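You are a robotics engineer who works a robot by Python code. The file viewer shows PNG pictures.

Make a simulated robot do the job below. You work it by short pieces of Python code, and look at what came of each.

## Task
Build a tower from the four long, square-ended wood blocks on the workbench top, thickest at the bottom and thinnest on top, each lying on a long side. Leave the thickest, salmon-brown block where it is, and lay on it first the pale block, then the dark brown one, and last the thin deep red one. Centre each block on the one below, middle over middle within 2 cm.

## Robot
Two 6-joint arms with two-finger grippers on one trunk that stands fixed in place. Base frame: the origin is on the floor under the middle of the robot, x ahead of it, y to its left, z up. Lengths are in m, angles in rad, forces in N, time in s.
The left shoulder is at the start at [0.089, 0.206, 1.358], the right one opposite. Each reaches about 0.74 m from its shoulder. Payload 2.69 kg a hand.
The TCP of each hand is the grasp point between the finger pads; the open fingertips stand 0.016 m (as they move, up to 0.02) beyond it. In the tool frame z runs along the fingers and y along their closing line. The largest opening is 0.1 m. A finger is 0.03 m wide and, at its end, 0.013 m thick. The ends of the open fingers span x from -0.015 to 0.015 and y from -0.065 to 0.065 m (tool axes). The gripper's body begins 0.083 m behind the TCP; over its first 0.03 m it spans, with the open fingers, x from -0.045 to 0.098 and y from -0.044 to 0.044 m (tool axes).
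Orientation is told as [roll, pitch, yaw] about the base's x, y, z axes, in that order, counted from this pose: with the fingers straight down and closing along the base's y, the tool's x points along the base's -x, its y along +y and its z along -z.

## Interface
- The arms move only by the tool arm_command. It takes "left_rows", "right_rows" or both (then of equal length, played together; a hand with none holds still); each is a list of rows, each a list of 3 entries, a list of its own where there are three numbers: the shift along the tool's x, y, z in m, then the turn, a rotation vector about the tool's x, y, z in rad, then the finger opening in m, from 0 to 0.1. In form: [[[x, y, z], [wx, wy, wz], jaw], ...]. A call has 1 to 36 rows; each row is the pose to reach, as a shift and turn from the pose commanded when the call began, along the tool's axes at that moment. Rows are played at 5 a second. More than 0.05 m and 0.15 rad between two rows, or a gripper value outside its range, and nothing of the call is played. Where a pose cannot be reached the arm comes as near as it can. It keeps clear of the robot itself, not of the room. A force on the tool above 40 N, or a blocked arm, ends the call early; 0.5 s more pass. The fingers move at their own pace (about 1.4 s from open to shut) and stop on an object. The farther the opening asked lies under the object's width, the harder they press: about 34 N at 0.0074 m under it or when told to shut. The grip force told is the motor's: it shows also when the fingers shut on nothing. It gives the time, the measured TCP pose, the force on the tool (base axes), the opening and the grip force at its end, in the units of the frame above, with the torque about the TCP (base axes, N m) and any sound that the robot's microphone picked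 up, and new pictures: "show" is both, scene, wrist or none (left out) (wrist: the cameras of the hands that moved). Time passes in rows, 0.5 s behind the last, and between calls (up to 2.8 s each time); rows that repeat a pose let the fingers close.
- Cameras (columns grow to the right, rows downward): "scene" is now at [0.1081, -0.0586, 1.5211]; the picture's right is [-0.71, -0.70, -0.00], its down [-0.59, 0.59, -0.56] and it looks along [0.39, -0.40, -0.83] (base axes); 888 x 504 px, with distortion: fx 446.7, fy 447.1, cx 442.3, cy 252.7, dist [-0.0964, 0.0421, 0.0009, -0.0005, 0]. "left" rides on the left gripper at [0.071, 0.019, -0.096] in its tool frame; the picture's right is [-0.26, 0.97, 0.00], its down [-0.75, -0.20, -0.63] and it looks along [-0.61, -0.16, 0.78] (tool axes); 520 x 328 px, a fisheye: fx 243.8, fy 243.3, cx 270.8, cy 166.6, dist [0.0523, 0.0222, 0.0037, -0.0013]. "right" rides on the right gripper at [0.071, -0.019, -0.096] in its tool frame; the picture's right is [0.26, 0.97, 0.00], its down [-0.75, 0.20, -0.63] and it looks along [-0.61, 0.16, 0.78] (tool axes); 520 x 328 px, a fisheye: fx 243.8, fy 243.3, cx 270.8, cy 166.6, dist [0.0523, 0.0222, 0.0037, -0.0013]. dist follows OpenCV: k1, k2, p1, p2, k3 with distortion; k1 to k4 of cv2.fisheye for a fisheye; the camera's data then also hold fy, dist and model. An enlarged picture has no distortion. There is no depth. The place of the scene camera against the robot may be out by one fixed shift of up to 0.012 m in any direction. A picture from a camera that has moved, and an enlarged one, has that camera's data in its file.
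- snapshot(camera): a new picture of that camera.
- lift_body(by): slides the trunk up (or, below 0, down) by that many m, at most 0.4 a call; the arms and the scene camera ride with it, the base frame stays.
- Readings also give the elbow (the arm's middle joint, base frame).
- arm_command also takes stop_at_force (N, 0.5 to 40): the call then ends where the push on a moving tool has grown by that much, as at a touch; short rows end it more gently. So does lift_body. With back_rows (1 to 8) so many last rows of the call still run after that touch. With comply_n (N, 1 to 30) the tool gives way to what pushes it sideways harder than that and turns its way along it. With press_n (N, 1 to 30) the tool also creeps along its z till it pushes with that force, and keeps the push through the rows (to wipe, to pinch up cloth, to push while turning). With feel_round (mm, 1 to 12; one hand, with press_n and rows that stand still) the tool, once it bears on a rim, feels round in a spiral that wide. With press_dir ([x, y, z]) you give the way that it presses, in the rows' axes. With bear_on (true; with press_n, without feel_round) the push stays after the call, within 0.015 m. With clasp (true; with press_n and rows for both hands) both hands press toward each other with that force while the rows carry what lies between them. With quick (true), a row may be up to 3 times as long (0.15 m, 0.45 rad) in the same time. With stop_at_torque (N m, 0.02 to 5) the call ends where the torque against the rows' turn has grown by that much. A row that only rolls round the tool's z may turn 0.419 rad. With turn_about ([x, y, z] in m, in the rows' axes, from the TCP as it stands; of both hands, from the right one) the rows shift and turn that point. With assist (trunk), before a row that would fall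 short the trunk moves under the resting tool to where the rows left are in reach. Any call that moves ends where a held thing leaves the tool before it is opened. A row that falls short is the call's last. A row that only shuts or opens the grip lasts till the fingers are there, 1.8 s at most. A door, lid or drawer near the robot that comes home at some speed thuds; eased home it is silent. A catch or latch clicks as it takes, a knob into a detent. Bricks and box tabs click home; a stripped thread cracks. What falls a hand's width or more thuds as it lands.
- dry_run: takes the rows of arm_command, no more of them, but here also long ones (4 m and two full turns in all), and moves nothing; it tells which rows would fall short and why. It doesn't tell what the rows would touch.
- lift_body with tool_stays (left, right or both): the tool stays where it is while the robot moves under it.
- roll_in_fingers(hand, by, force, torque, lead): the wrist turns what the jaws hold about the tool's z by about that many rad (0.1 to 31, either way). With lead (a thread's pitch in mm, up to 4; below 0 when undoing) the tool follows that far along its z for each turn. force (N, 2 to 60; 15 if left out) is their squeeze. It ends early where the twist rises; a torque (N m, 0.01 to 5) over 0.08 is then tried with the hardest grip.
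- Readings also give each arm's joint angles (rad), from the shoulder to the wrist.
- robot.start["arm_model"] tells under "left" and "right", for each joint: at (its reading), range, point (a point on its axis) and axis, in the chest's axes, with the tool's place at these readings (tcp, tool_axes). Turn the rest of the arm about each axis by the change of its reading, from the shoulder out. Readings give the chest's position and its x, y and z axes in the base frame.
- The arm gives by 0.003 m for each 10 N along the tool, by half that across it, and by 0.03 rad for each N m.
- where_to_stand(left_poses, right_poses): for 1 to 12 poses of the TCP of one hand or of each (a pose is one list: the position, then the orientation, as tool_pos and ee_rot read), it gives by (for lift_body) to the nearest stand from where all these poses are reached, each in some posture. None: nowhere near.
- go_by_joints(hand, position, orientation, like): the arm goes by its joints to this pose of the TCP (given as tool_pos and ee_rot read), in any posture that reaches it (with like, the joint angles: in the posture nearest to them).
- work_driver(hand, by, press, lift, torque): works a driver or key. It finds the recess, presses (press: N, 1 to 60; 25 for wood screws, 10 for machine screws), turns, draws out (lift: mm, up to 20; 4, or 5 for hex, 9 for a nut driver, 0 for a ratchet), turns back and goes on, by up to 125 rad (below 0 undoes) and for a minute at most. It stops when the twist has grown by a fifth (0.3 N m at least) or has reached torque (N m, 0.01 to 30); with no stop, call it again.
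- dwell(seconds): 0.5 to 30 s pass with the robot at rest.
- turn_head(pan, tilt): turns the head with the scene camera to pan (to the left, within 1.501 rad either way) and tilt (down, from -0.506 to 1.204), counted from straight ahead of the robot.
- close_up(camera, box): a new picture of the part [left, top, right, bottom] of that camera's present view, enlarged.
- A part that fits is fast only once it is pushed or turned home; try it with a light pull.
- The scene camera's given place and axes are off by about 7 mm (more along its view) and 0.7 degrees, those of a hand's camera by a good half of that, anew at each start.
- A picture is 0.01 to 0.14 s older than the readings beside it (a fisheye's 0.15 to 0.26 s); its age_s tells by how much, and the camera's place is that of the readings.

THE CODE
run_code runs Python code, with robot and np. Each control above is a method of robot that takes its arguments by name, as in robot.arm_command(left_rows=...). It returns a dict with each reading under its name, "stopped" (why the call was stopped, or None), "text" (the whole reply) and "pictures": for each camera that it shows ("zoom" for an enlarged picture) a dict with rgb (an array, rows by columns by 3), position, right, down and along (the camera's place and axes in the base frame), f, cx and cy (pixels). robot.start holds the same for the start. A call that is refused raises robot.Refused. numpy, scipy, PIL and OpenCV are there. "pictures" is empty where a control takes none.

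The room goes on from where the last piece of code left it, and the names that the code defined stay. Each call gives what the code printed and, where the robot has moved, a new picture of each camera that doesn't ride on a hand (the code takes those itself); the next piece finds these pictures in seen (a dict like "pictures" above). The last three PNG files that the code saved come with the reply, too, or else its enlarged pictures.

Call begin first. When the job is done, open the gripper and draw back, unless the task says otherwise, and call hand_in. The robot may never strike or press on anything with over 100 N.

Request:
begin()

```text
The code runs in /workdir/runs/start0.
t: 0.0
left_tool_pos: [0.5218, -0.076, 1.2165]
left_ee_rot: [0.0, 0.0, 0.0]
left_contact_force: [-0.1, -0.2, -0.8]
left_ft_torque: [0.0, 0.01, 0.02]
left_grip_width: 0.0997
left_grip_force: 0.0
left_joint angles: [1.613, -0.112, 0.0, 0.471, -2.829, 1.939, -2.594]
left_elbow: [0.3504, 0.0848, 1.3609]
right_tool_pos: [0.3077, -0.4224, 1.1088]
right_ee_rot: [-0.001, 0.0, 0.0]
right_contact_force: [-0.6, 0.1, 0.4]
right_ft_torque: [0.03, 0.02, 0.01]
right_grip_width: 0.1
right_grip_force: 0.0
right_joint angles: [-0.386, 1.95, 0.0, 2.299, 1.607, -1.035, 0.674]
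right_elbow: [0.0996, -0.4852, 1.4335]
trunk travel left (down, up): [-0.897, 0.043]
chest position: [-0.0002, -0.0016, 1.3381]
chest axes: [[1.0, 0.0, -0.0002], [0.0, 1.0, 0.0002], [0.0002, -0.0002, 1.0]]
head pan, tilt: [-0.789, 0.979]
at 0 s; pictures: scene
```

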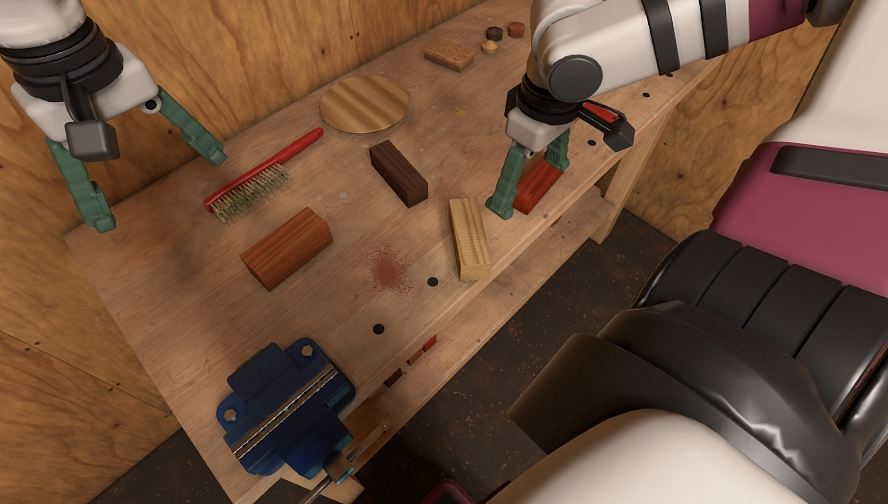

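```python
print(robot.start.keys())
for k,v in robot.start.items():
    if k not in('pictures','text'): print(k,v)
p=robot.start['pictures']['scene']
print({k:v for k,v in p.items() if k!='rgb'})
from PIL import Image
r=robot.close_up(camera='scene',box=[220,110,580,314])
print(r['text'])
l=robot.snapshot(camera='left'); rr=robot.snapshot(camera='right')
print(l['text']); 
Image.fromarray(r['pictures']['zoom']['rgb']).save('z.png')
Image.fromarray(l['pictures']['left']['rgb']).save('l.png')
Image.fromarray(rr['pictures']['right']['rgb']).save('r.png')
for q in (r['pictures']['zoom'],l['pictures']['left'],rr['pictures']['right']): print({k:v for k,v in q.items() if k!='rgb'})
```

```text
dict_keys(['stopped', 'text', 't', 'left_tool_pos', 'left_ee_rot', 'left_contact_force', 'left_ft_torque', 'left_grip_width', 'left_grip_force', 'left_joint angles', 'left_elbow', 'right_tool_pos', 'right_ee_rot', 'right_contact_force', 'right_ft_torque', 'right_grip_width', 'right_grip_force', 'right_joint angles', 'right_elbow', 'trunk travel left (down, up)', 'chest position', 'chest axes', 'head pan, tilt', 'pictures', 'arm_model'])
stopped None
t 0.0
left_tool_pos [0.5218, -0.076, 1.2165]
left_ee_rot [0.0, 0.0, 0.0]
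left_contact_force [-0.1, -0.2, -0.8]
left_ft_torque [0.0, 0.01, 0.02]
left_grip_width 0.0997
left_grip_force 0.0
left_joint angles [1.613, -0.112, 0.0, 0.471, -2.829, 1.939, -2.594]
left_elbow [0.3504, 0.0848, 1.3609]
right_tool_pos [0.3077, -0.4224, 1.1088]
right_ee_rot [-0.001, 0.0, 0.0]
right_contact_force [-0.6, 0.1, 0.4]
right_ft_torque [0.03, 0.02, 0.01]
right_grip_width 0.1
right_grip_force 0.0
right_joint angles [-0.386, 1.95, 0.0, 2.299, 1.607, -1.035, 0.674]
right_elbow [0.0996, -0.4852, 1.4335]
trunk travel left (down, up) [-0.897, 0.043]
chest position [-0.0002, -0.0016, 1.3381]
chest axes [[1.0, 0.0, -0.0002], [0.0, 1.0, 0.0002], [0.0002, -0.0002, 1.0]]
head pan, tilt [-0.789, 0.979]
arm_model {'left': {'at': [1.61321, -0.11188, 0.0, 0.47106, -2.82848, 1.93958, -2.59408], 'range': [[-1.15192, 2.96706], [-0.40143, 2.56563], [0.0, 0.0], [0.03491, 2.51327], [-2.86234, 2.86234], [-2.00713, 2.00713], [-3.00197, 3.00197]], 'point': [[0.0698, 0.1483, 0.0], [0.0888, 0.2067, 0.0189], [0.1678, 0.1727, 0.012], [0.3509, 0.0853, 0.0219], [0.4234, 0.051, 0.0247], [0.5213, -0.0752, 0.0825], [0.5213, -0.0752, 0.0275]], 'axis': [[0.0, -0.9554, -0.2953], [-0.0426, -0.295, 0.9545], [0.0, 0.0, 0.0], [-0.3999, -0.8705, -0.2869], [-0.7965, 0.485, -0.361], [0.5202, 0.8541, -0.0004], [-0.0002, 0.0006, 1.0]], 'slides': [False, False, False, False, False, False, False], 'tcp': [0.5213, -0.0753, -0.1225], 'tool_axes': [[-1.0, -0.0005, -0.0002], [-0.0005, 1.0, -0.0006], [0.0002, -0.0006, -1.0]]}, 'right': {'at': [-0.38607, 1.94883, 0.0, 2.29895, 1.60815, -1.03498, 0.6737], 'range': [[-1.15192, 2.96706], [-0.40143, 2.56563], [0.0, 0.0], [0.03491, 2.51327], [-2.86234, 2.86234], [-2.00713, 2.00713], [-3.00197, 3.00197]], 'point': [[0.0698, -0.1477, 0.0001], [0.0626, -0.2115, 0.0015], [0.0652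, -0.2919, 0.0328], [0.0966, -0.4824, 0.0962], [0.1648, -0.4632, 0.0586], [0.3078, -0.4218, -0.023], [0.3078, -0.4218, -0.078]], 'axis': [[0.0, -0.9553, 0.2957], [-0.9264, 0.1114, 0.3596], [0.0, 0.0, 0.0], [0.3753, 0.3476, 0.8593], [0.672, 0.5364, -0.5105], [0.6239, -0.7815, 0.0002], [0.0001, -0.0001, -1.0]], 'slides': [False, False, False, False, False, False, False], 'tcp': [0.3078, -0.4218, -0.228], 'tool_axes': [[-1.0, 0.0, -0.0001], [0.0, 1.0, -0.0001], [0.0001, -0.0001, -1.0]]}}
{'position': array([ 0.1081, -0.0586,  1.5211]), 'right': array([-7.092e-01, -7.050e-01, -1.000e-04]), 'down': array([-0.5855,  0.589 , -0.557 ]), 'along': array([ 0.3928, -0.395 , -0.8305]), 'f': 446.7, 'cx': 442.3, 'cy': 252.7, 'fy': 447.1, 'dist': array([-0.0964,  0.0421,  0.0009, -0.0005,  0.    ]), 'model': 'radial', 'age_s': 0.029}
2.40 times; it has an f, cx and cy of its own
taken
{'position': array([ 0.1081, -0.0586,  1.5211]), 'right': array([-7.092e-01, -7.050e-01, -1.000e-04]), 'down': array([-0.5855,  0.589 , -0.557 ]), 'along': array([ 0.3928, -0.395 , -0.8305]), 'f': 1073.6, 'cx': 550.5, 'cy': 353.8, 'age_s': 0.029}
{'position': array([ 0.451 , -0.0564,  1.311 ]), 'right': array([ 2.583e-01,  9.661e-01, -4.000e-04]), 'down': array([ 0.75  , -0.2003,  0.6303]), 'along': array([ 0.6088, -0.1631, -0.7764]), 'f': 243.8, 'cx': 270.8, 'cy': 166.6, 'fy': 243.3, 'dist': array([ 0.0523,  0.0222,  0.0037, -0.0013]), 'model': 'fisheye', 'age_s': 0.257}
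{'position': array([ 0.2387, -0.4418,  1.2071]), 'right': array([-2.588e-01,  9.660e-01,  4.000e-04]), 'down': array([0.7507, 0.2008, 0.6294]), 'along': array([ 0.6079,  0.1632, -0.777 ]), 'f': 243.8, 'cx': 270.8, 'cy': 166.6, 'fy': 243.3, 'dist': array([ 0.0523,  0.0222,  0.0037, -0.0013]), 'model': 'fisheye', 'age_s': 0.256}
at 0 s; pictures: z.png, l.png, r.png
```

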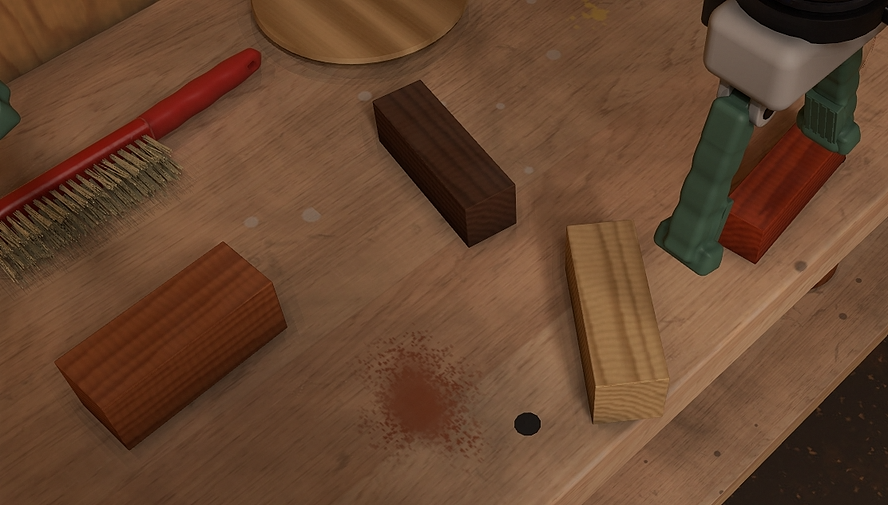

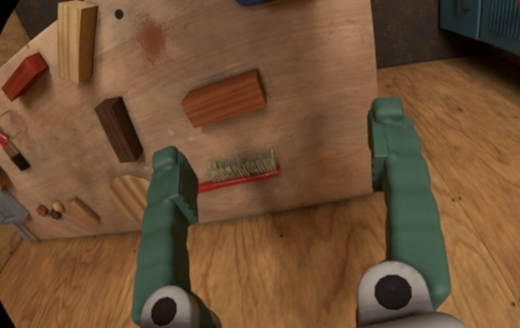

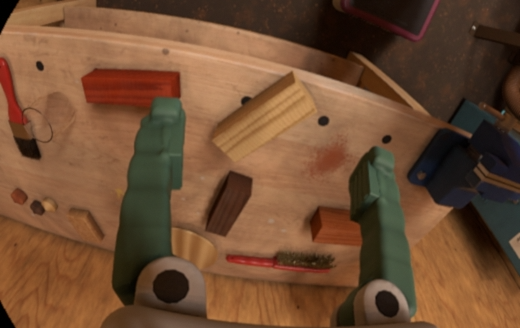

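```python
import cv2, json
from PIL import Image, ImageDraw
from scipy.spatial.transform import Rotation as Rot
from scipy.optimize import least_squares
np.set_printoptions(precision=4,suppress=True)
def KD(p):
    K=np.array([[p['f'],0,p['cx']],[0,p.get('fy',p['f']),p['cy']],[0,0,1.]])
    return K
def Rc(p):
    M=np.array([p['right'],p['down'],p['along']],float).T
    U,S,Vt=np.linalg.svd(M); return U@Vt
def ray(p,u,v):
    K=KD(p); pt=np.array([[[u,v]]],float)
    m=p.get('model')
    if m=='fisheye': n=cv2.fisheye.undistortPoints(pt,K,np.array(p['dist'],float))[0,0]
    elif m=='radial': n=cv2.undistortPointsIter(pt,K,np.array(p['dist'],float),None,None,(3,50,1e-9))[0,0]
    else: n=np.array([(u-K[0,2])/K[0,0],(v-K[1,2])/K[1,1]])
    d=Rc(p)@np.array([n[0],n[1],1.]); return np.array(p['position'],float),d/np.linalg.norm(d)
def proj(p,P):
    P=np.atleast_2d(P); c=(P-np.array(p['position']))@Rc(p); K=KD(p); m=p.get('model')
    if m=='fisheye': return cv2.fisheye.projectPoints(c.reshape(-1,1,3),np.zeros(3),np.zeros(3),K,np.array(p['dist'],float))[0].reshape(-1,2)
    if m=='radial': return cv2.projectPoints(c,np.zeros(3),np.zeros(3),K,np.array(p['dist'],float))[0].reshape(-1,2)
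    return np.c_[K[0,0]*c[:,0]/c[:,2]+K[0,2],K[1,1]*c[:,1]/c[:,2]+K[1,2]]
def onz(p,u,v,z):
    o,d=ray(p,u,v); return o+d*(z-o[2])/d[2]
def tri(*obs):
    A=np.zeros((3,3));b=np.zeros(3);rs=[]
    for p,u,v in obs:
        o,d=ray(p,u,v);M=np.eye(3)-np.outer(d,d);A+=M;b+=M@o;rs.append((o,M))
    X=np.linalg.solve(A,b);return X,[round(float(np.linalg.norm(M@(X-o))),4) for o,M in rs]
def sv(p,n): Image.fromarray(p['rgb']).save(n)
S0=r['pictures']['zoom']
L0=robot.close_up(camera='left',box=[30,0,290,170])['pictures']['zoom']
R0=robot.close_up(camera='right',box=[70,50,390,260])['pictures']['zoom']
sv(L0,'l.png');sv(R0,'r.png')
```

```text
at 0 s; pictures: l.png, r.png
```

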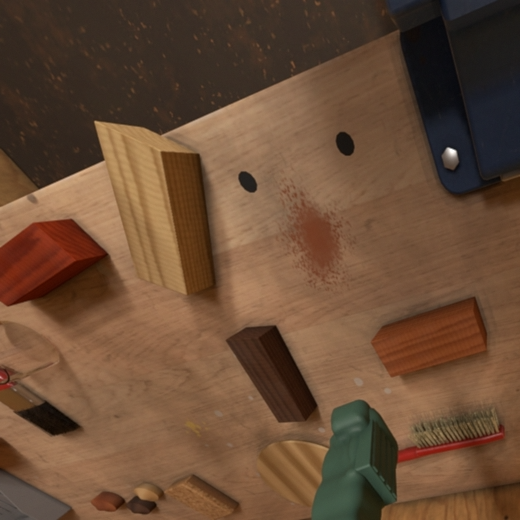

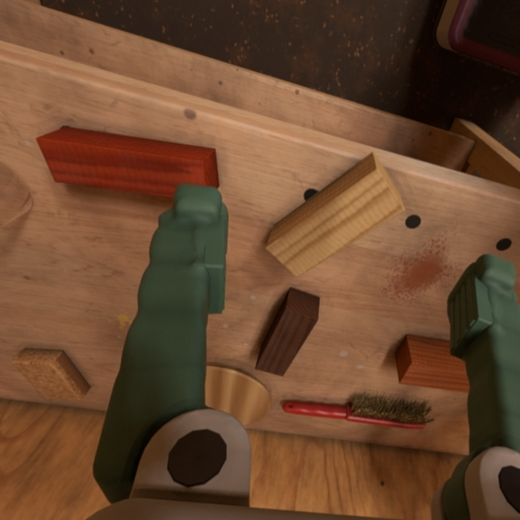

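```python
SC=robot.start['pictures']['scene']
print('hole1',tri((S0,527,423.5),(L0,247.5,181.5),(R0,413,221)))
print('hole2',tri((SC,378,328.5),(L0,345,143.5),(R0,503,244)))
print('spot',tri((S0,311,215),(L0,358.5,382),(R0,343,353)))
# pale top corners
print('pale',tri((S0,567,226),(L0,188,294),(R0,296,276)))
print('pale',tri((S0,631,220),(L0,141,279),(R0,266,248)))
print('pale',tri((S0,668,378),(L0,94,121),(R0,374,153)))
print('pale',tri((S0,594,386),(L0,162,151),(R0,405,208)))
for n,obs in dict(salmon=[(55,360),(224,241),(273,283),(104,409)],dark=[(373,101),(421,80),(515,182),(465,209)]).items():
    for z in (0.88,0.9,0.92,0.94):
        print(n,z,[onz(S0,u,v,z)[:2] for u,v in obs])
```

```text
hole1 (array([ 0.3862, -0.316 ,  0.8753]), [0.0033, 0.0019, 0.0024])
hole2 (array([ 0.3867, -0.1959,  0.8746]), [0.003, 0.0018, 0.0028])
spot (array([ 0.6459, -0.3311,  0.873 ]), [0.0041, 0.0024, 0.0019])
pale (array([ 0.4633, -0.4346,  0.9234]), [0.0033, 0.0013, 0.0029])
pale (array([ 0.435 , -0.4722,  0.9231]), [0.0037, 0.0017, 0.0023])
pale (array([ 0.3203, -0.391 ,  0.9181]), [0.0056, 0.0032, 0.0047])
pale (array([ 0.354 , -0.3475,  0.9239]), [0.0027, 0.0018, 0.0016])
salmon 0.88 [array([ 0.6593, -0.1095]), array([ 0.6645, -0.26  ]), array([ 0.6046, -0.2618]), array([ 0.5988, -0.1119])]
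salmon 0.9 [array([ 0.6421, -0.1079]), array([ 0.6471, -0.2537]), array([ 0.5891, -0.2555]), array([ 0.5835, -0.1103])]
salmon 0.92 [array([ 0.6249, -0.1063]), array([ 0.6298, -0.2474]), array([ 0.5736, -0.2491]), array([ 0.5682, -0.1086])]
salmon 0.94 [array([ 0.6077, -0.1047]), array([ 0.6124, -0.2411]), array([ 0.5581, -0.2428]), array([ 0.5529, -0.107 ])]
dark 0.88 [array([ 0.702, -0.441]), array([ 0.6926, -0.4871]), array([ 0.5491, -0.4615]), array([ 0.5564, -0.4136])]
dark 0.9 [array([ 0.6835, -0.4291]), array([ 0.6743, -0.4738]), array([ 0.5353, -0.4489]), array([ 0.5424, -0.4025])]
dark 0.92 [array([ 0.665 , -0.4171]), array([ 0.6561, -0.4604]), array([ 0.5215, -0.4364]), array([ 0.5284, -0.3915])]
dark 0.94 [array([ 0.6465, -0.4052]), array([ 0.6379, -0.447 ]), array([ 0.5078, -0.4238]), array([ 0.5145, -0.3804])]
at 0 s; pictures: none, as the robot has not moved
```

```python
a=robot.turn_head(pan=0.4,tilt=0.7); sv(a['pictures']['scene'],'a.png')
a=robot.turn_head(pan=-0.55,tilt=0.85); sv(a['pictures']['scene'],'b.png'); SC1=a['pictures']['scene']
for yw in (-1.54,1.6):
    print(yw,robot.where_to_stand(right_poses=[[0.59,-0.176,0.955,0,0,yw],[0.59,-0.176,1.1,0,0,yw],[0.393,-0.411,0.9,0,0,-0.64],[0.59,-0.427,0.897,0,0,-0.18],[0.35,-0.58,0.895,0,0,yw],[0.35,-0.58,1.1,0,0,yw]])['text'])
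```

```text
-1.54 by: None
1.6 by: None
at 3 s; pictures: scene, a.png, b.png
```

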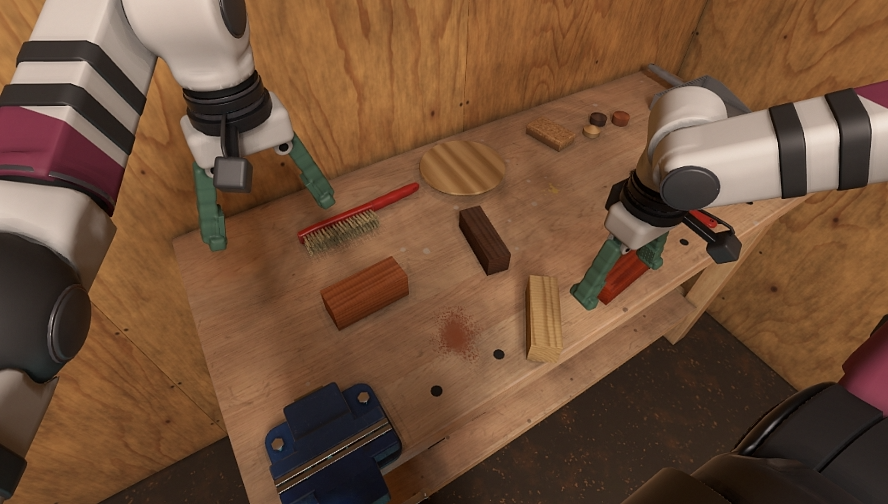

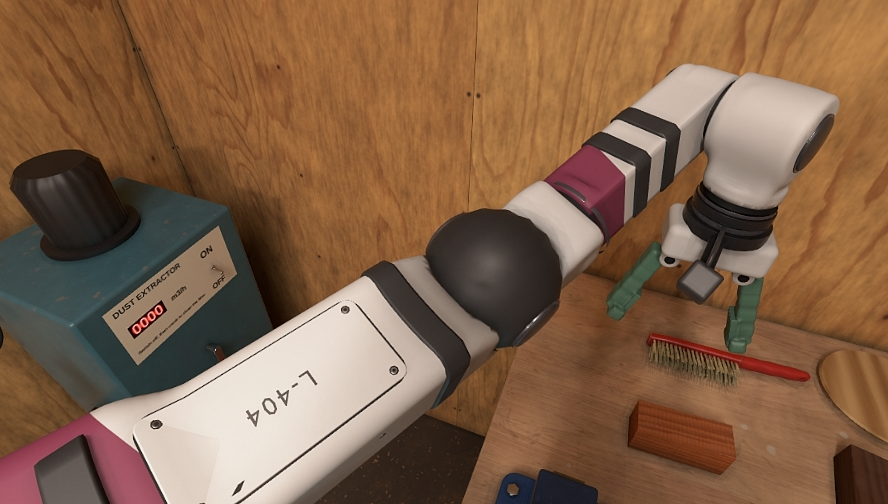

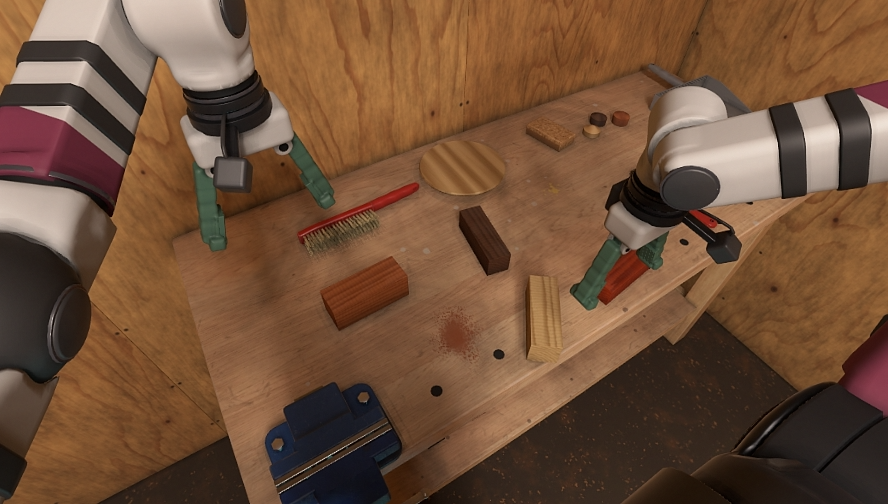

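```python
def w(h,*ps):
    return robot.where_to_stand(**{h+'_poses':[list(p) for p in ps]})['text']
for h in ('right','left'):
  for p in [[0.59,-0.176,0.955,0,0,-1.54],[0.59,-0.176,0.955,0,0,1.6],[0.59,-0.176,1.1,0,0,-1.54],[0.59,-0.176,1.1,0,0,1.6],[0.393,-0.411,0.9,0,0,-0.64],[0.59,-0.427,0.897,0,0,-0.18],[0.56,-0.42,0.897,0,0,-0.18],[0.59,-0.427,0.897,0,-0.2,-0.18],[0.35,-0.58,0.895,0,0,-1.57],[0.35,-0.58,0.895,0,0,1.57]]:
    print(h,p,w(h,p))
print(a['text'])
```

```text
right [0.59, -0.176, 0.955, 0, 0, -1.54] by: None
right [0.59, -0.176, 0.955, 0, 0, 1.6] by: None
right [0.59, -0.176, 1.1, 0, 0, -1.54] by: None
right [0.59, -0.176, 1.1, 0, 0, 1.6] by: None
right [0.393, -0.411, 0.9, 0, 0, -0.64] by: -0.1
right [0.59, -0.427, 0.897, 0, 0, -0.18] by: None
right [0.56, -0.42, 0.897, 0, 0, -0.18] by: None
right [0.59, -0.427, 0.897, 0, -0.2, -0.18] by: None
right [0.35, -0.58, 0.895, 0, 0, -1.57] by: -0.2
right [0.35, -0.58, 0.895, 0, 0, 1.57] by: -0.2
left [0.59, -0.176, 0.955, 0, 0, -1.54] by: None
left [0.59, -0.176, 0.955, 0, 0, 1.6] by: None
left [0.59, -0.176, 1.1, 0, 0, -1.54] by: None
left [0.59, -0.176, 1.1, 0, 0, 1.6] by: None
left [0.393, -0.411, 0.9, 0, 0, -0.64] by: None
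left [0.59, -0.427, 0.897, 0, 0, -0.18] by: None
left [0.56, -0.42, 0.897, 0, 0, -0.18] by: None
left [0.59, -0.427, 0.897, 0, -0.2, -0.18] by: None
left [0.35, -0.58, 0.895, 0, 0, -1.57] by: None
left [0.35, -0.58, 0.895, 0, 0, 1.57] by: None
t: 3.4
left_tool_pos: [0.5219, -0.076, 1.2164]
left_ee_rot: [0.0, 0.0, 0.0]
left_contact_force: [-0.4, -0.6, -0.6]
left_ft_torque: [-0.03, -0.02, -0.03]
left_grip_width: 0.0997
left_grip_force: 0.1
left_joint angles: [1.613, -0.112, 0.0, 0.471, -2.829, 1.939, -2.594]
left_elbow: [0.3504, 0.0848, 1.3609]
right_tool_pos: [0.3077, -0.4224, 1.1088]
right_ee_rot: [-0.001, 0.0, 0.0]
right_contact_force: [0.9, 0.4, 0.1]
right_ft_torque: [0.05, 0.01, 0.0]
right_grip_width: 0.1
right_grip_force: 0.0
right_joint angles: [-0.386, 1.95, 0.0, 2.299, 1.607, -1.035, 0.674]
right_elbow: [0.0996, -0.4852, 1.4335]
trunk travel left (down, up): [-0.897, 0.043]
chest position: [-0.0001, -0.0016, 1.3381]
chest axes: [[1.0, 0.0, -0.0002], [0.0, 1.0, 0.0002], [0.0002, -0.0002, 1.0]]
head pan, tilt: [-0.548, 0.85]
at 3 s; pictures: scene
```

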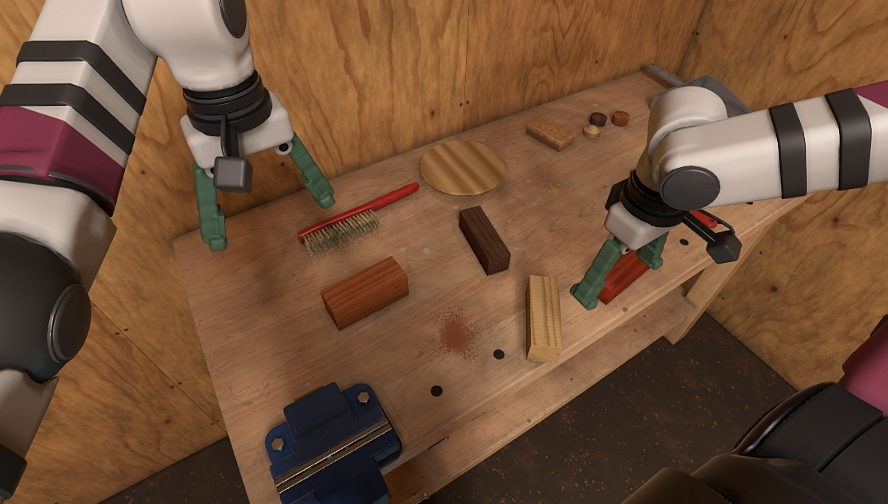

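```python
AM=robot.start['arm_model']
R0T=np.array([[-1,0,0],[0,1,0],[0,0,-1.]])
def Rtool(rpy): return Rot.from_euler('xyz',rpy).as_matrix()@R0T
def rpy_of(R): return Rot.from_matrix(R@R0T.T).as_euler('xyz')
def fk(h,q):
    m=AM[h]; R=np.eye(3);t=np.zeros(3);pts=[]
    for i in range(7):
        ax=np.array(m['axis'][i]);p=np.array(m['point'][i])
        pts.append(R@p+t)
        if np.linalg.norm(ax)<.5: continue
        Ri=Rot.from_rotvec(ax/np.linalg.norm(ax)*(q[i]-m['at'][i])).as_matrix()
        t=t+R@(p-Ri@p);R=R@Ri
    return R@np.array(m['tcp'])+t,R@np.array(m['tool_axes']).T,np.array(pts)
def ik(h,P,R,cz,q0):
    rg=np.array(AM[h]['range']);idx=[0,1,3,4,5,6]
    Pc=np.array(P)-np.array([0,-0.0016,cz])
    def f(x):
        q=np.zeros(7);q[idx]=x;p,Rr,_=fk(h,q)
        return np.r_[p-Pc,0.2*Rot.from_matrix(Rr@R.T).as_rotvec()]
    x0=np.clip(np.array(q0)[idx],rg[idx,0]+1e-3,rg[idx,1]-1e-3)
    s=least_squares(f,x0,bounds=(rg[idx,0],rg[idx,1]));q=np.zeros(7);q[idx]=s.x
    return q,np.linalg.norm(s.fun)
def ikall(h,P,R,cz,n=14):
    rg=np.array(AM[h]['range']);out=[];rs=np.random.RandomState(0);best=9
    for i in range(n):
        q,e=ik(h,P,R,cz,rg[:,0]+rs.rand(7)*(rg[:,1]-rg[:,0]));best=min(best,e)
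        if e<1e-3 and not any(np.abs(q-o).max()<.05 for o in out): out.append(q)
    return out,best
for cz in (1.338,1.24,1.14):
  for p in [[0.59,-0.176,0.955,0,0,-1.54],[0.59,-0.176,0.955,0,0,1.6],[0.59,-0.176,1.1,0,0,-1.54],[0.59,-0.427,0.897,0,-0.3,-0.18]]:
    o,b=ikall('right',p[:3],Rtool(p[3:]),cz,8)
    print(cz,p,round(b,4))
    for q in o: print('    ',q.round(2),fk('right',q)[2][3].round(3))
```

```text
1.338 [0.59, -0.176, 0.955, 0, 0, -1.54] 0.0058
1.338 [0.59, -0.176, 0.955, 0, 0, 1.6] 0.0058
1.338 [0.59, -0.176, 1.1, 0, 0, -1.54] 0.0
     [ 1.15  0.32  0.    0.71 -2.82  1.86 -1.52] [ 0.361 -0.24  -0.075]
     [ 1.14  0.09  0.    0.88  0.22 -1.96  1.82] [ 0.353 -0.178 -0.097]
1.338 [0.59, -0.427, 0.897, 0, -0.3, -0.18] 0.0158
1.24 [0.59, -0.176, 0.955, 0, 0, -1.54] 0.0
     [ 1.11  0.29  0.    0.62 -2.84  1.72 -1.54] [ 0.357 -0.236 -0.09 ]
     [ 1.09  0.06  0.    0.78  0.19 -1.81  1.8 ] [ 0.347 -0.175 -0.111]
1.24 [0.59, -0.176, 0.955, 0, 0, 1.6] 0.0
     [ 1.11  0.29  0.    0.62 -2.84  1.72  1.6 ] [ 0.357 -0.236 -0.09 ]
     [ 1.09  0.06  0.    0.78  0.19 -1.81 -1.34] [ 0.347 -0.175 -0.111]
1.24 [0.59, -0.176, 1.1, 0, 0, -1.54] 0.0042
1.24 [0.59, -0.427, 0.897, 0, -0.3, -0.18] 0.0
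     [ 0.79  0.51  0.    0.83  0.42 -1.37  0.07] [ 0.303 -0.319 -0.147]
1.14 [0.59, -0.176, 0.955, 0, 0, -1.54] 0.0
     [ 1.24  0.35  0.    0.74 -2.8   1.97 -1.51] [ 0.368 -0.242 -0.048]
1.14 [0.59, -0.176, 0.955, 0, 0, 1.6] 0.0
     [ 1.24  0.35  0.    0.74 -2.8   1.97  1.63] [ 0.368 -0.242 -0.048]
1.14 [0.59, -0.176, 1.1, 0, 0, -1.54] 0.0023
1.14 [0.59, -0.427, 0.897, 0, -0.3, -0.18] 0.0
     [ 0.85  0.6   0.    1.1   0.49 -1.69  0.15] [ 0.308 -0.339 -0.123]
at 3 s; pictures: none, as the robot has not moved
```

```python
ST={'last':a}
JAW={'left':0.1,'right':0.1}
def upd(r):
    if 'right_tool_pos' in r: ST['last']=r
    return r
def pose(h):
    r=ST['last'];return np.array(r[h+'_tool_pos']),Rtool(r[h+'_ee_rot'])
def mkrows(h,wps,jaw=None,ds=0.025,da=0.09,hold=0):
    P0,R0=pose(h);rows=[];Pp,Rp=P0,R0
    jaw=JAW[h] if jaw is None else jaw
    for P,R in wps:
        P=np.array(P,float);R=Rp if R is None else (Rtool(R) if np.ndim(R)==1 else R)
        rv=Rot.from_matrix(Rp.T@R).as_rotvec()
        n=max(1,int(np.ceil(max(np.linalg.norm(P-Pp)/ds,np.linalg.norm(rv)/da)*1.25)))
        for i in range(1,n+1):
            t=i/n;s=0.5*t+0.5*(3*t*t-2*t**3)
            Pi=Pp+(P-Pp)*s;Ri=Rp@Rot.from_rotvec(rv*s).as_matrix()
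            rows.append([(R0.T@(Pi-P0)).tolist(),Rot.from_matrix(R0.T@Ri).as_rotvec().tolist(),float(jaw)])
        Pp,Rp=P,R
    rows+= [rows[-1]]*hold
    return rows
def rep(r,h):
    print('t',r['t'],'stopped',r['stopped'],'| pos',r[h+'_tool_pos'],'rot',r[h+'_ee_rot'],'F',r[h+'_contact_force'],'T',r[h+'_ft_torque'],'w',r[h+'_grip_width'],'gf',r[h+'_grip_force'],'\n   q',r[h+'_joint angles'],'elbow',r[h+'_elbow'],'chest',r['chest position'])
    extra=[l for l in r['text'].split('\n') if not any(l.startswith(k) for k in('t:','left_','right_','trunk travel','chest','head pan'))]
    if extra: print('   ',extra)
def dry(h,wps,**k):
    rows=mkrows(h,wps,**k);print(len(rows),robot.dry_run(**{h+'_rows':rows})['text'])
def mv(h,wps,jaw=None,ds=0.025,da=0.09,hold=0,**k):
    rows=mkrows(h,wps,jaw,ds,da,hold)
    if jaw is not None: JAW[h]=jaw
    r=upd(robot.arm_command(**{h+'_rows':rows},**k));rep(r,h);return r
print('vise',tri((SC,333,366),(SC1,387,420)), onz(SC,333,366,1.0))
dry('left',[([0.36,0.2,1.22],[0,0,-0.6])])
print(ikall('left',[0.36,0.2,1.22],Rtool([0,0,-0.6]),1.338))
print(ikall('left',[0.40,0.18,1.18],Rtool([0,-0.3,-0.0]),1.338))
```

```text
vise (array([ 0.3425, -0.0974,  0.9753]), [0.0004, 0.0004]) [ 0.3321 -0.096   1.    ]
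17 left hand would fall short: row 1, 2, 3, 4, 5, 6, 7, 8, 9, 10, 11, 12, 13, 14, 15, 16, 17 (row 1: joint 4, 5 at its end (1 is at the shoulder); short by 0.004 m and 0.0 rad; no clear posture reaches the last pose from here; it does with the tool turned by [-0.297, -0.436, 0.0] rad about the base axes; with assist the robot looks for a place from which the rows are in reach)
([], np.float64(0.056252170387807755))
([], np.float64(0.052293247876856394))
at 3 s; pictures: scene
```

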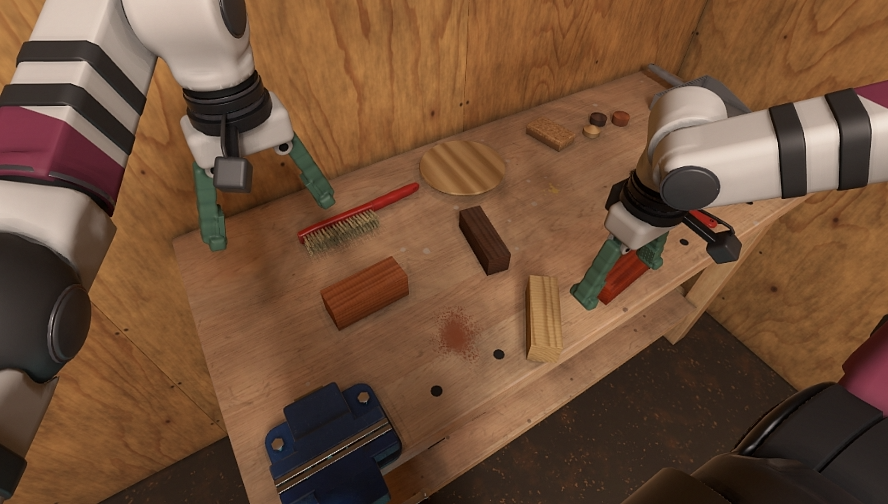

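```python
SCa_=None
for tgt in [([0.5,0.2,1.2],[0,-0.5,-0.3]),([0.48,0.2,1.18],[0,-0.6,-0.5]),([0.5,0.18,1.2],[0,-0.6,-0.7]),([0.52,0.2,1.2],[-0.2,-0.5,-0.3])]:
    print(tgt); dry('left',[tgt])
    q,e=ik('left',tgt[0],Rtool(tgt[1]),1.338,ST['last']['left_joint angles']);print(q,e,fk('left',q)[2][[3,5]])
L00=l['pictures']['left']
print(onz(L00,441,28,0),onz(L00,441,0,0.3),ray(L00,441,28))
```

```text
([0.5, 0.2, 1.2], [0, -0.5, -0.3])
14 left hand would fall short: row 1, 2, 3, 4, 5, 6, 7, 8, 9, 10, 11, 12, 13, 14 (row 1: joint 4, 5 at its end (1 is at the shoulder); short by 0.003 m and 0.0 rad; another posture of the arm reaches the last pose; with assist the robot looks for a place from which the rows are in reach)
[ 0.7798  0.6339  0.      1.8629 -2.3117  2.0071 -2.9324] 0.00177769223938921 [[ 0.2938  0.3523 -0.133 ]
 [ 0.4057  0.2325  0.0409]]
([0.48, 0.2, 1.18], [0, -0.6, -0.5])
15 left hand would fall short: row 1, 2, 3, 4, 5, 6, 7, 8, 9, 10, 11, 12, 13, 14, 15 (row 1: joint 4, 5 at its end (1 is at the shoulder); short by 0.003 m and 0.0 rad; the last pose is in reach with the trunk moved by -0.05 m; with assist the robot looks for a place from which the rows are in reach)
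[ 0.6196  0.7264  0.      1.9888 -2.1595  1.8105 -3.002 ] 0.00979657390833662 [[ 0.2553  0.3834 -0.1499]
 [ 0.3714  0.2537  0.013 ]]
([0.5, 0.18, 1.2], [0, -0.6, -0.7])
13 left hand would fall short: row 1, 2, 3, 4, 5, 6, 7, 8, 9, 10, 11, 12, 13 (row 1: joint 4, 5 at its end (1 is at the shoulder); short by 0.004 m and 0.017 rad; another posture of the arm reaches the last pose; with assist the robot looks for a place from which the rows are in reach)
[ 0.7213  0.6803  0.      1.9528 -2.1147  1.8611 -3.002 ] 0.04311606630205989 [[ 0.2794  0.367  -0.1382]
 [ 0.3789  0.242   0.0385]]
([0.52, 0.2, 1.2], [-0.2, -0.5, -0.3])
14 left hand would fall short: row 2, 3, 4, 5, 6, 7, 8, 9, 10, 11, 12, 13, 14 (row 2: joint 4, 5 at its end (1 is at the shoulder); short by 0.017 m and 0.035 rad; the last pose is in reach with the trunk moved by -0.05 m; with assist the robot looks for a place from which the rows are in reach)
[ 0.7871  0.6801  0.      1.6634 -2.1247  1.8545 -3.002 ] 0.005420213667543963 [[ 0.2919  0.3627 -0.1246]
 [ 0.4359  0.2665  0.039 ]]
[0.761  0.8416 0.    ] [0.5705 0.6354 0.3   ] (array([ 0.451 , -0.0564,  1.311 ]), array([ 0.1915,  0.5547, -0.8097]))
at 3 s; pictures: scene
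```

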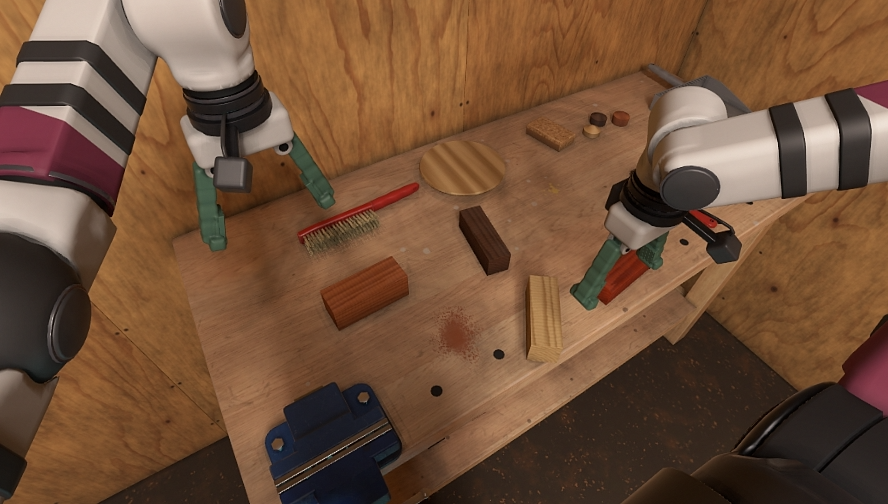

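```python
def jrows(h,q1,n=16):
    q0=np.array(ST['last'][h+'_joint angles']);P0,R0,_=fk(h,q0);rows=[]
    for i in range(1,n+1):
        t=i/n;s=0.5*t+0.5*(3*t*t-2*t**3)
        P,R,_=fk(h,q0+(np.array(q1)-q0)*s)
        rows.append([(R0.T@(P-P0)).tolist(),Rot.from_matrix(R0.T@R).as_rotvec().tolist(),JAW[h]])
    return rows
for q1 in ([1.1,0.4,0,1.3,-2.5,1.75,-2.75],[1.0,0.5,0,1.5,-2.3,1.75,-2.75],[1.0,0.6,0,1.55,-2.3,1.8,-2.75]):
    P,R,pts=fk('left',q1);print(P+[0,0,1.338],rpy_of(R),pts[3],pts[5],'look',R@np.array([-0.61,-0.16,0.78]))
    print(robot.dry_run(left_rows=jrows('left',q1))['text'])
```

```text
[0.6168 0.1189 1.2462] [-0.3665 -0.5198  0.1433] [ 0.3542  0.268  -0.0821] [0.5122 0.178  0.0744] look [ 0.915  -0.3013 -0.2793]
every row is in reach
[0.5818 0.1312 1.2591] [-0.4363 -0.5868  0.0707] [ 0.3378  0.3027 -0.0981] [0.4731 0.2103 0.0759] look [ 0.8933 -0.4125 -0.1946]
every row is in reach
[0.577  0.1732 1.2708] [-0.3331 -0.6175  0.0685] [ 0.3319  0.3282 -0.0862] [0.4606 0.2324 0.0908] look [ 0.9195 -0.3441 -0.2052]
every row is in reach
at 3 s; pictures: scene
```

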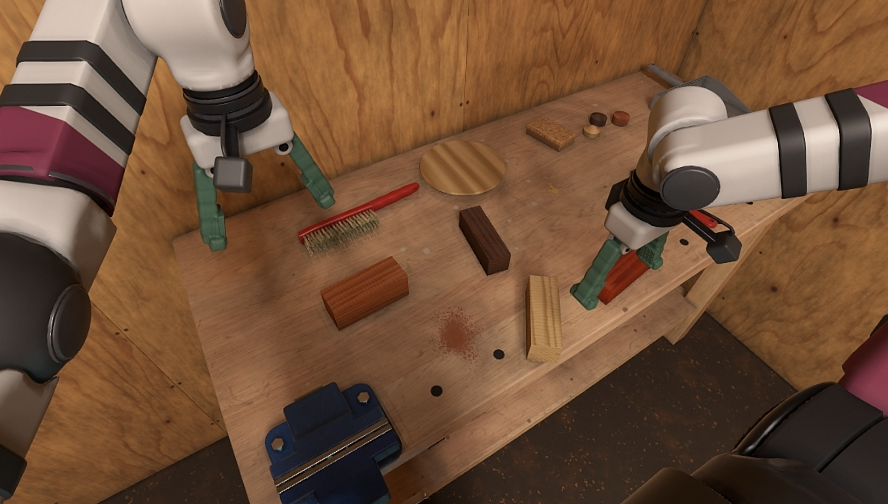

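```python
r=upd(robot.arm_command(left_rows=jrows('left',[1.0,0.6,0,1.55,-2.3,1.8,-2.75],20),show='wrist'));rep(r,'left')
sv(r['pictures']['left'],'l.png')
S1=robot.close_up(camera='scene',box=[290,190,650,394])['pictures']['zoom'];sv(S1,'z.png')
```

```text
t 7.8 stopped None | pos [0.5765, 0.172, 1.2719] rot [-0.331, -0.619, 0.066] F [-0.1, -0.7, -0.1] T [0.01, -0.01, 0.03] w 0.0997 gf 0.2 
   q [0.998, 0.6, 0.0, 1.553, -2.299, 1.803, -2.751] elbow [0.331, 0.3299, 1.2531] chest [-0.0003, -0.0012, 1.3381]
    ["left joints allow a turn about the tool's z of: [0.175, -5.76]"]
at 8 s; pictures: scene, l.png, z.png
```

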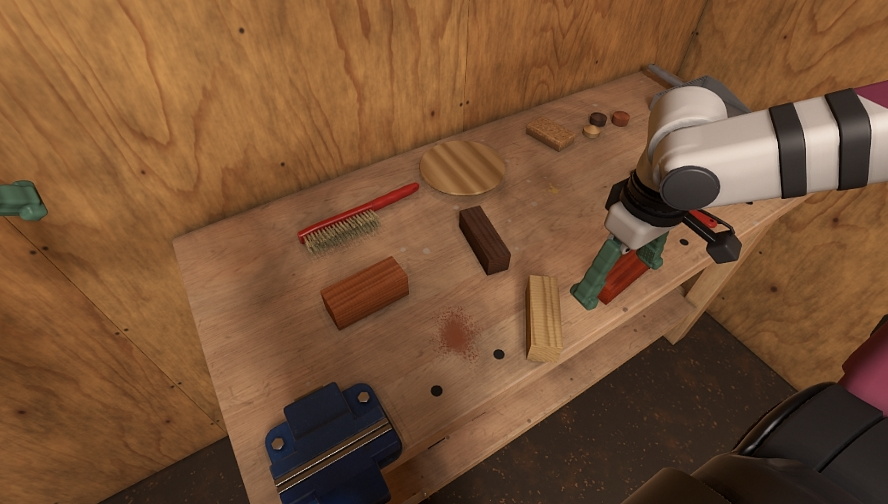

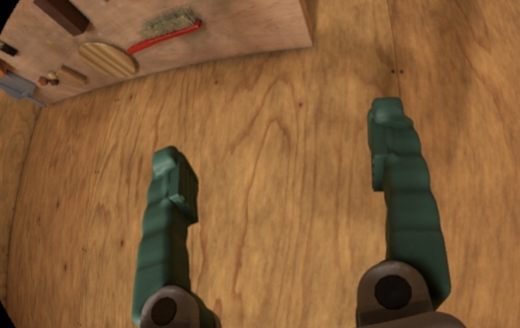

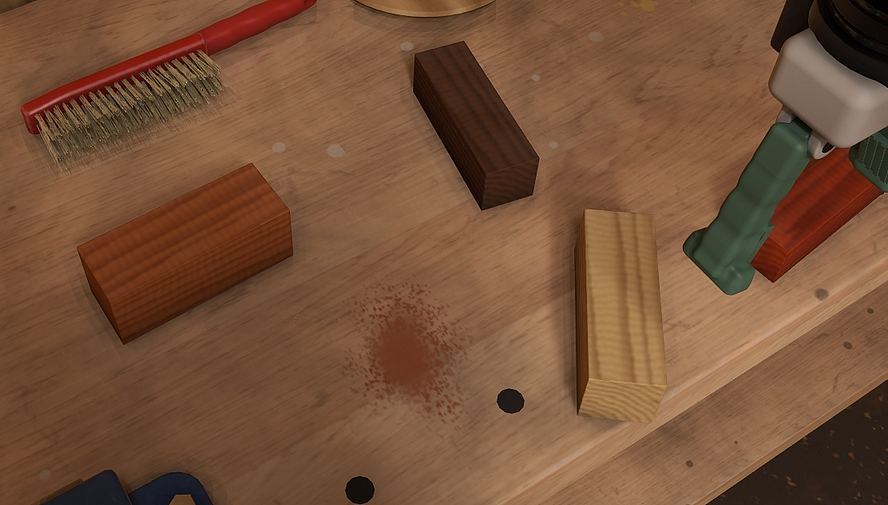

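```python
dry('right',[([0.385,-0.405,1.04],[0,0,-0.64])])
dry('right',[([0.385,-0.405,1.04],[0,0,-0.64]),([0.58,-0.2,1.06],[0,0,-1.54])])
for p in ([0.385,-0.405,1.04,0,0,-0.64],[0.393,-0.411,0.9,0,0,-0.64],[0.45,-0.3,1.04,0,0,-1.1],[0.59,-0.176,1.04,0,0,-1.54],[0.59,-0.176,0.955,0,0,-1.54]):
    for cz in (1.338,1.3,1.26):
        q,e=ik('right',p[:3],Rtool(p[3:]),cz,[0.6,0.6,0,1.5,0.6,-1.5,1.]);print(p,cz,q.round(2),round(e,4),fk('right',q)[2][3]+[0,0,cz])
```

```text
9 right hand would fall short: row 9 (row 9: joint 5 at its end (1 is at the shoulder); short by 0.009 m and 0.052 rad; another posture of the arm reaches the last pose; with assist the robot looks for a place from which the rows are in reach)
24 right hand would fall short: row 9, 10, 11, 12, 13, 14, 15, 16, 17, 18, 19, 20, 21, 22, 23, 24 (row 9: joint 5 at its end (1 is at the shoulder); short by 0.009 m and 0.052 rad; another posture of the arm reaches the last pose; with assist the robot looks for a place from which the rows are in reach)
[0.385, -0.405, 1.04, 0, 0, -0.64] 1.338 [ 0.2   0.84  0.    2.    0.96 -2.01  1.05] 0.0047 [ 0.1488 -0.4223  1.1553]
[0.385, -0.405, 1.04, 0, 0, -0.64] 1.3 [ 0.23  0.97  0.    2.07  1.14 -2.01  1.17] 0.0059 [ 0.1512 -0.4464  1.1505]
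[0.385, -0.405, 1.04, 0, 0, -0.64] 1.26 [ 0.28  1.11  0.    2.11  1.32 -2.01  1.26] 0.0051 [ 0.1567 -0.4645  1.1472]
[0.393, -0.411, 0.9, 0, 0, -0.64] 1.338 [ 0.19  0.5   0.    1.52  0.5  -1.71  0.67] 0.0 [ 0.1545 -0.347   1.0963]
[0.393, -0.411, 0.9, 0, 0, -0.64] 1.3 [ 0.19  0.56  0.    1.66  0.58 -1.83  0.75] 0.0 [ 0.1533 -0.3627  1.0673]
[0.393, -0.411, 0.9, 0, 0, -0.64] 1.26 [ 0.2   0.65  0.    1.79  0.69 -1.93  0.84] 0.0 [ 0.1553 -0.3816  1.0414]
[0.45, -0.3, 1.04, 0, 0, -1.1] 1.338 [ 0.38  0.44  0.    1.86  0.62 -2.01  1.41] 0.0465 [ 0.2085 -0.3256  1.1089]
[0.45, -0.3, 1.04, 0, 0, -1.1] 1.3 [ 0.37  0.66  0.    2.02  0.98 -2.01  1.63] 0.0563 [ 0.1998 -0.3806  1.1019]
[0.45, -0.3, 1.04, 0, 0, -1.1] 1.26 [ 0.41  0.83  0.    2.12  1.21 -2.01  1.8 ] 0.0589 [ 0.2021 -0.4139  1.0975]
[0.59, -0.176, 1.04, 0, 0, -1.54] 1.338 [ 1.08  0.06  0.    0.74  0.18 -1.77  1.79] 0.0 [ 0.346  -0.1741  1.2254]
[0.59, -0.176, 1.04, 0, 0, -1.54] 1.3 [ 1.11  0.07  0.    0.84  0.2  -1.89  1.81] 0.0 [ 0.3501 -0.1766  1.1956]
[0.59, -0.176, 1.04, 0, 0, -1.54] 1.26 [ 1.16  0.1   0.    0.9   0.24 -2.    1.83] 0.0 [ 0.3565 -0.1785  1.1706]
[0.59, -0.176, 0.955, 0, 0, -1.54] 1.338 [ 1.15  0.03  0.    0.24  0.18 -1.32  1.75] 0.0058 [ 0.3514 -0.1606  1.2423]
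[0.59, -0.176, 0.955, 0, 0, -1.54] 1.3 [ 1.1   0.04  0.    0.5   0.18 -1.55  1.77] 0.0 [ 0.3475 -0.168   1.1925]
[0.59, -0.176, 0.955, 0, 0, -1.54] 1.26 [ 1.08  0.05  0.    0.72  0.18 -1.74  1.79] 0.0 [ 0.3456 -0.1735  1.1467]
at 8 s; pictures: scene
```

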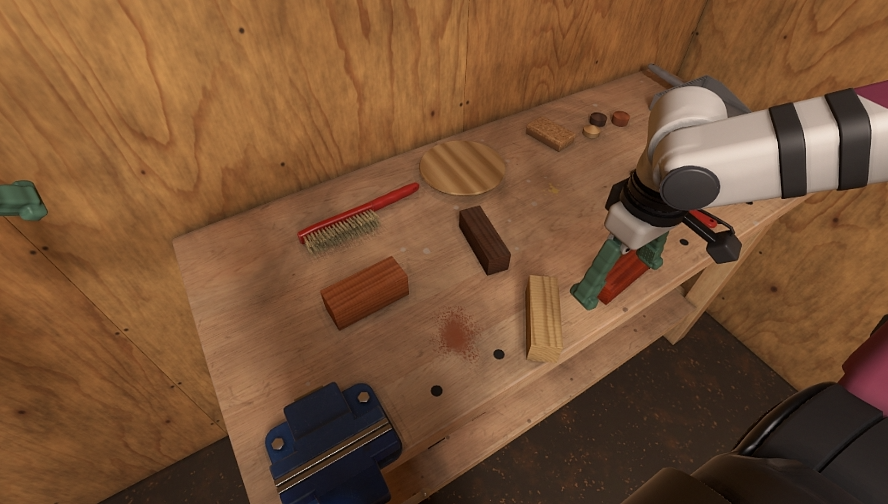

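```python
import time
t0=time.time()
for p in ([0.393,-0.411,0.9,0,0,-0.64],[0.393,-0.411,1.0,0,0,-0.64],[0.49,-0.3,1.0,0,0,-1.1],[0.59,-0.176,1.0,0,0,-1.54],[0.35,-0.58,0.9,0,0,-1.57],[0.35,-0.58,1.08,0,0,-1.57],[0.48,-0.4,1.08,0,0,-1.57]):
    for cz in (1.38,1.3,1.2):
        o,b=ikall('right',p[:3],Rtool(p[3:]),cz,12);print(p,cz,round(b,4))
        for q in o: print('      ',q.round(2),(fk('right',q)[2][3]+[0,0,cz]).round(2))
print(time.time()-t0)
```

```text
[0.393, -0.411, 0.9, 0, 0, -0.64] 1.38 0.0
       [ 0.24  0.68  0.    1.04 -2.46  1.38 -2.76] [ 0.16 -0.39  1.17]
       [ 0.21  0.44  0.    1.33  0.44 -1.56  0.6 ] [ 0.16 -0.33  1.13]
[0.393, -0.411, 0.9, 0, 0, -0.64] 1.3 0.0
       [ 0.22  0.82  0.    1.32 -2.34  1.61 -2.62] [ 0.15 -0.42  1.12]
       [ 0.19  0.56  0.    1.66  0.58 -1.83  0.75] [ 0.15 -0.36  1.07]
[0.393, -0.411, 0.9, 0, 0, -0.64] 1.2 0.0
       [ 0.28  1.01  0.    1.51 -2.13  1.81 -2.47] [ 0.16 -0.45  1.06]
[0.393, -0.411, 1.0, 0, 0, -0.64] 1.38 0.0
       [ 0.22  0.86  0.    1.37 -2.3   1.65 -2.59] [ 0.15 -0.43  1.2 ]
       [ 0.2   0.6   0.    1.73  0.63 -1.88  0.79] [ 0.15 -0.37  1.15]
[0.393, -0.411, 1.0, 0, 0, -0.64] 1.3 0.0
       [ 0.28  1.01  0.    1.51 -2.13  1.81 -2.47] [ 0.16 -0.45  1.16]
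[0.393, -0.411, 1.0, 0, 0, -0.64] 1.2 0.0
       [ 0.43  1.18  0.    1.57 -1.93  1.98 -2.37] [ 0.18 -0.47  1.12]
[0.49, -0.3, 1.0, 0, 0, -1.1] 1.38 0.0
       [ 0.56  0.51  0.    1.16 -2.66  1.75 -2.07] [ 0.25 -0.33  1.19]
       [ 0.55  0.24  0.    1.36  0.26 -1.89  1.22] [ 0.25 -0.26  1.16]
[0.49, -0.3, 1.0, 0, 0, -1.1] 1.3 0.0
       [ 0.64  0.6   0.    1.32 -2.56  1.98 -1.99] [ 0.27 -0.35  1.13]
[0.49, -0.3, 1.0, 0, 0, -1.1] 1.2 0.0352
[0.59, -0.176, 1.0, 0, 0, -1.54] 1.38 0.005
[0.59, -0.176, 1.0, 0, 0, -1.54] 1.3 0.0
       [ 1.1   0.28  0.    0.58 -2.85  1.67 -1.55] [ 0.36 -0.23  1.21]
       [ 1.08  0.06  0.    0.73  0.18 -1.76  1.79] [ 0.35 -0.17  1.19]
[0.59, -0.176, 1.0, 0, 0, -1.54] 1.2 0.0
       [ 1.21  0.34  0.    0.74 -2.8   1.94 -1.51] [ 0.37 -0.24  1.14]
[0.35, -0.58, 0.9, 0, 0, -1.57] 1.38 0.0
       [ 0.46  0.76  0.    0.49  0.76 -1.2   0.98] [ 0.22 -0.4   1.21]
[0.35, -0.58, 0.9, 0, 0, -1.57] 1.3 0.0
       [ 0.26  1.05  0.    0.66 -2.09  1.35 -2.28] [ 0.16 -0.46  1.17]
       [ 0.2   0.93  0.    1.15  0.91 -1.5   1.29] [ 0.15 -0.44  1.14]
[0.35, -0.58, 0.9, 0, 0, -1.57] 1.2 0.0
       [ 0.2   1.26  0.    0.93 -1.93  1.55 -2.12] [ 0.13 -0.48  1.12]
       [ 0.12  1.19  0.    1.45  1.18 -1.64  1.49] [ 0.12 -0.48  1.1 ]
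[0.35, -0.58, 1.08, 0, 0, -1.57] 1.38 0.0
       [ 0.2   1.26  0.    0.93 -1.93  1.55 -2.12] [ 0.13 -0.48  1.3 ]
       [ 0.12  1.19  0.    1.45  1.18 -1.64  1.49] [ 0.12 -0.48  1.28]
[0.35, -0.58, 1.08, 0, 0, -1.57] 1.3 0.0
       [ 0.23  1.42  0.    1.   -1.81  1.68 -2.07] [ 0.13 -0.49  1.27]
       [ 0.13  1.42  0.    1.54  1.42 -1.69  1.57] [ 0.12 -0.49  1.26]
[0.35, -0.58, 1.08, 0, 0, -1.57] 1.2 0.0
       [ 0.42  1.55  0.    0.96 -1.81  1.9  -2.09] [ 0.14 -0.49  1.21]
       [-0.84  2.24  0.    0.96 -0.54  1.27 -2.32] [ 0.15 -0.45  1.33]
       [ 0.29  1.6   0.    1.5   1.59 -1.85  1.58] [ 0.12 -0.5   1.22]
[0.48, -0.4, 1.08, 0, 0, -1.57] 1.38 0.0
       [ 0.6   0.82  0.    1.14 -2.41  1.84 -1.71] [ 0.24 -0.4   1.24]
[0.48, -0.4, 1.08, 0, 0, -1.57] 1.3 0.0021
[0.48, -0.4, 1.08, 0, 0, -1.57] 1.2 0.0377
13.735551834106445
at 8 s; pictures: none, as the robot has not moved
```

```python
def chk(h,wps,cz=None,start=None,q=None,step=0.02,verbose=False):
    P0,R0=pose(h) if start is None else (np.array(start[0]),Rtool(start[1]))
    c0=ST['last']['chest position'][2]
    if cz is None: cz=c0
    elif start is None: P0=P0+[0,0,cz-c0]
    q=np.array(ST['last'][h+'_joint angles'] if q is None else q);rg=np.array(AM[h]['range'])
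    for P,R in wps:
        P=np.array(P,float);R=R0 if R is None else (Rtool(R) if np.ndim(R)==1 else R)
        rv=Rot.from_matrix(R0.T@R).as_rotvec();n=max(1,int(max(np.linalg.norm(P-P0)/step,np.linalg.norm(rv)/0.15)))
        em=0;mm=9;dq=0;ez=9
        for i in range(1,n+1):
            qn,e=ik(h,P0+(P-P0)*i/n,R0@Rot.from_rotvec(rv*i/n).as_matrix(),cz,q)
            dq=max(dq,np.abs(qn-q).max());q=qn;em=max(em,e)
            m=np.minimum(q-rg[:,0],rg[:,1]-q);m[2]=9;mm=min(mm,m.min());ez=min(ez,fk(h,q)[2][3][2]+cz)
            if verbose: print('      ',q.round(2),round(e,4))
        print(P,'err %.4f margin %.2f maxdq %.2f elbowz %.2f'%(em,mm,dq,ez),q.round(2))
        P0,R0=P,R
    return q
chk('right',[([0.385,-0.405,1.0],[0,0,-0.64])],cz=1.378,verbose=True)
chk('right',[([0.385,-0.44,1.15],[0,0,0]),([0.385,-0.405,1.0],[0,0,-0.64])],cz=1.378,verbose=True)
```

```text
[-0.12  1.46  0.    2.28  1.41 -1.56  0.75] 0.0
       [-0.04  1.25  0.    2.24  1.29 -1.73  0.78] 0.0
       [ 0.01  1.08  0.    2.18  1.17 -1.85  0.8 ] 0.0
       [ 0.05  0.95  0.    2.12  1.04 -1.92  0.8 ] 0.0
       [ 0.08  0.84  0.    2.05  0.92 -1.95  0.8 ] 0.0
       [ 0.11  0.74  0.    1.96  0.81 -1.96  0.8 ] 0.0
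       [ 0.14  0.66  0.    1.88  0.72 -1.94  0.8 ] 0.0
       [ 0.17  0.6   0.    1.78  0.63 -1.9   0.82] 0.0
[ 0.385 -0.405  1.   ] err 0.0000 margin 0.05 maxdq 0.52 elbowz 1.15 [ 0.17  0.6   0.    1.78  0.63 -1.9   0.82]
       [-0.02  1.46  0.    2.22  1.47 -1.62  0.63] 0.0
       [ 0.14  1.27  0.    2.11  1.38 -1.83  0.57] 0.0
       [ 0.26  1.13  0.    1.99  1.28 -1.97  0.49] 0.0
[ 0.385 -0.44   1.15 ] err 0.0000 margin 0.04 maxdq 0.59 elbowz 1.27 [ 0.26  1.13  0.    1.99  1.28 -1.97  0.49]
       [ 0.24  1.05  0.    1.98  1.19 -1.98  0.56] 0.0
       [ 0.23  0.97  0.    1.97  1.09 -1.99  0.61] 0.0
       [ 0.21  0.89  0.    1.95  1.   -1.99  0.66] 0.0
       [ 0.2   0.81  0.    1.92  0.9  -1.99  0.7 ] 0.0
       [ 0.18  0.73  0.    1.88  0.8  -1.97  0.74] 0.0
       [ 0.18  0.66  0.    1.83  0.71 -1.94  0.78] 0.0
       [ 0.17  0.6   0.    1.78  0.63 -1.9   0.82] 0.0
[ 0.385 -0.405  1.   ] err 0.0000 margin 0.01 maxdq 0.10 elbowz 1.15 [ 0.17  0.6   0.    1.78  0.63 -1.9   0.82]
at 8 s; pictures: none, as the robot has not moved
```

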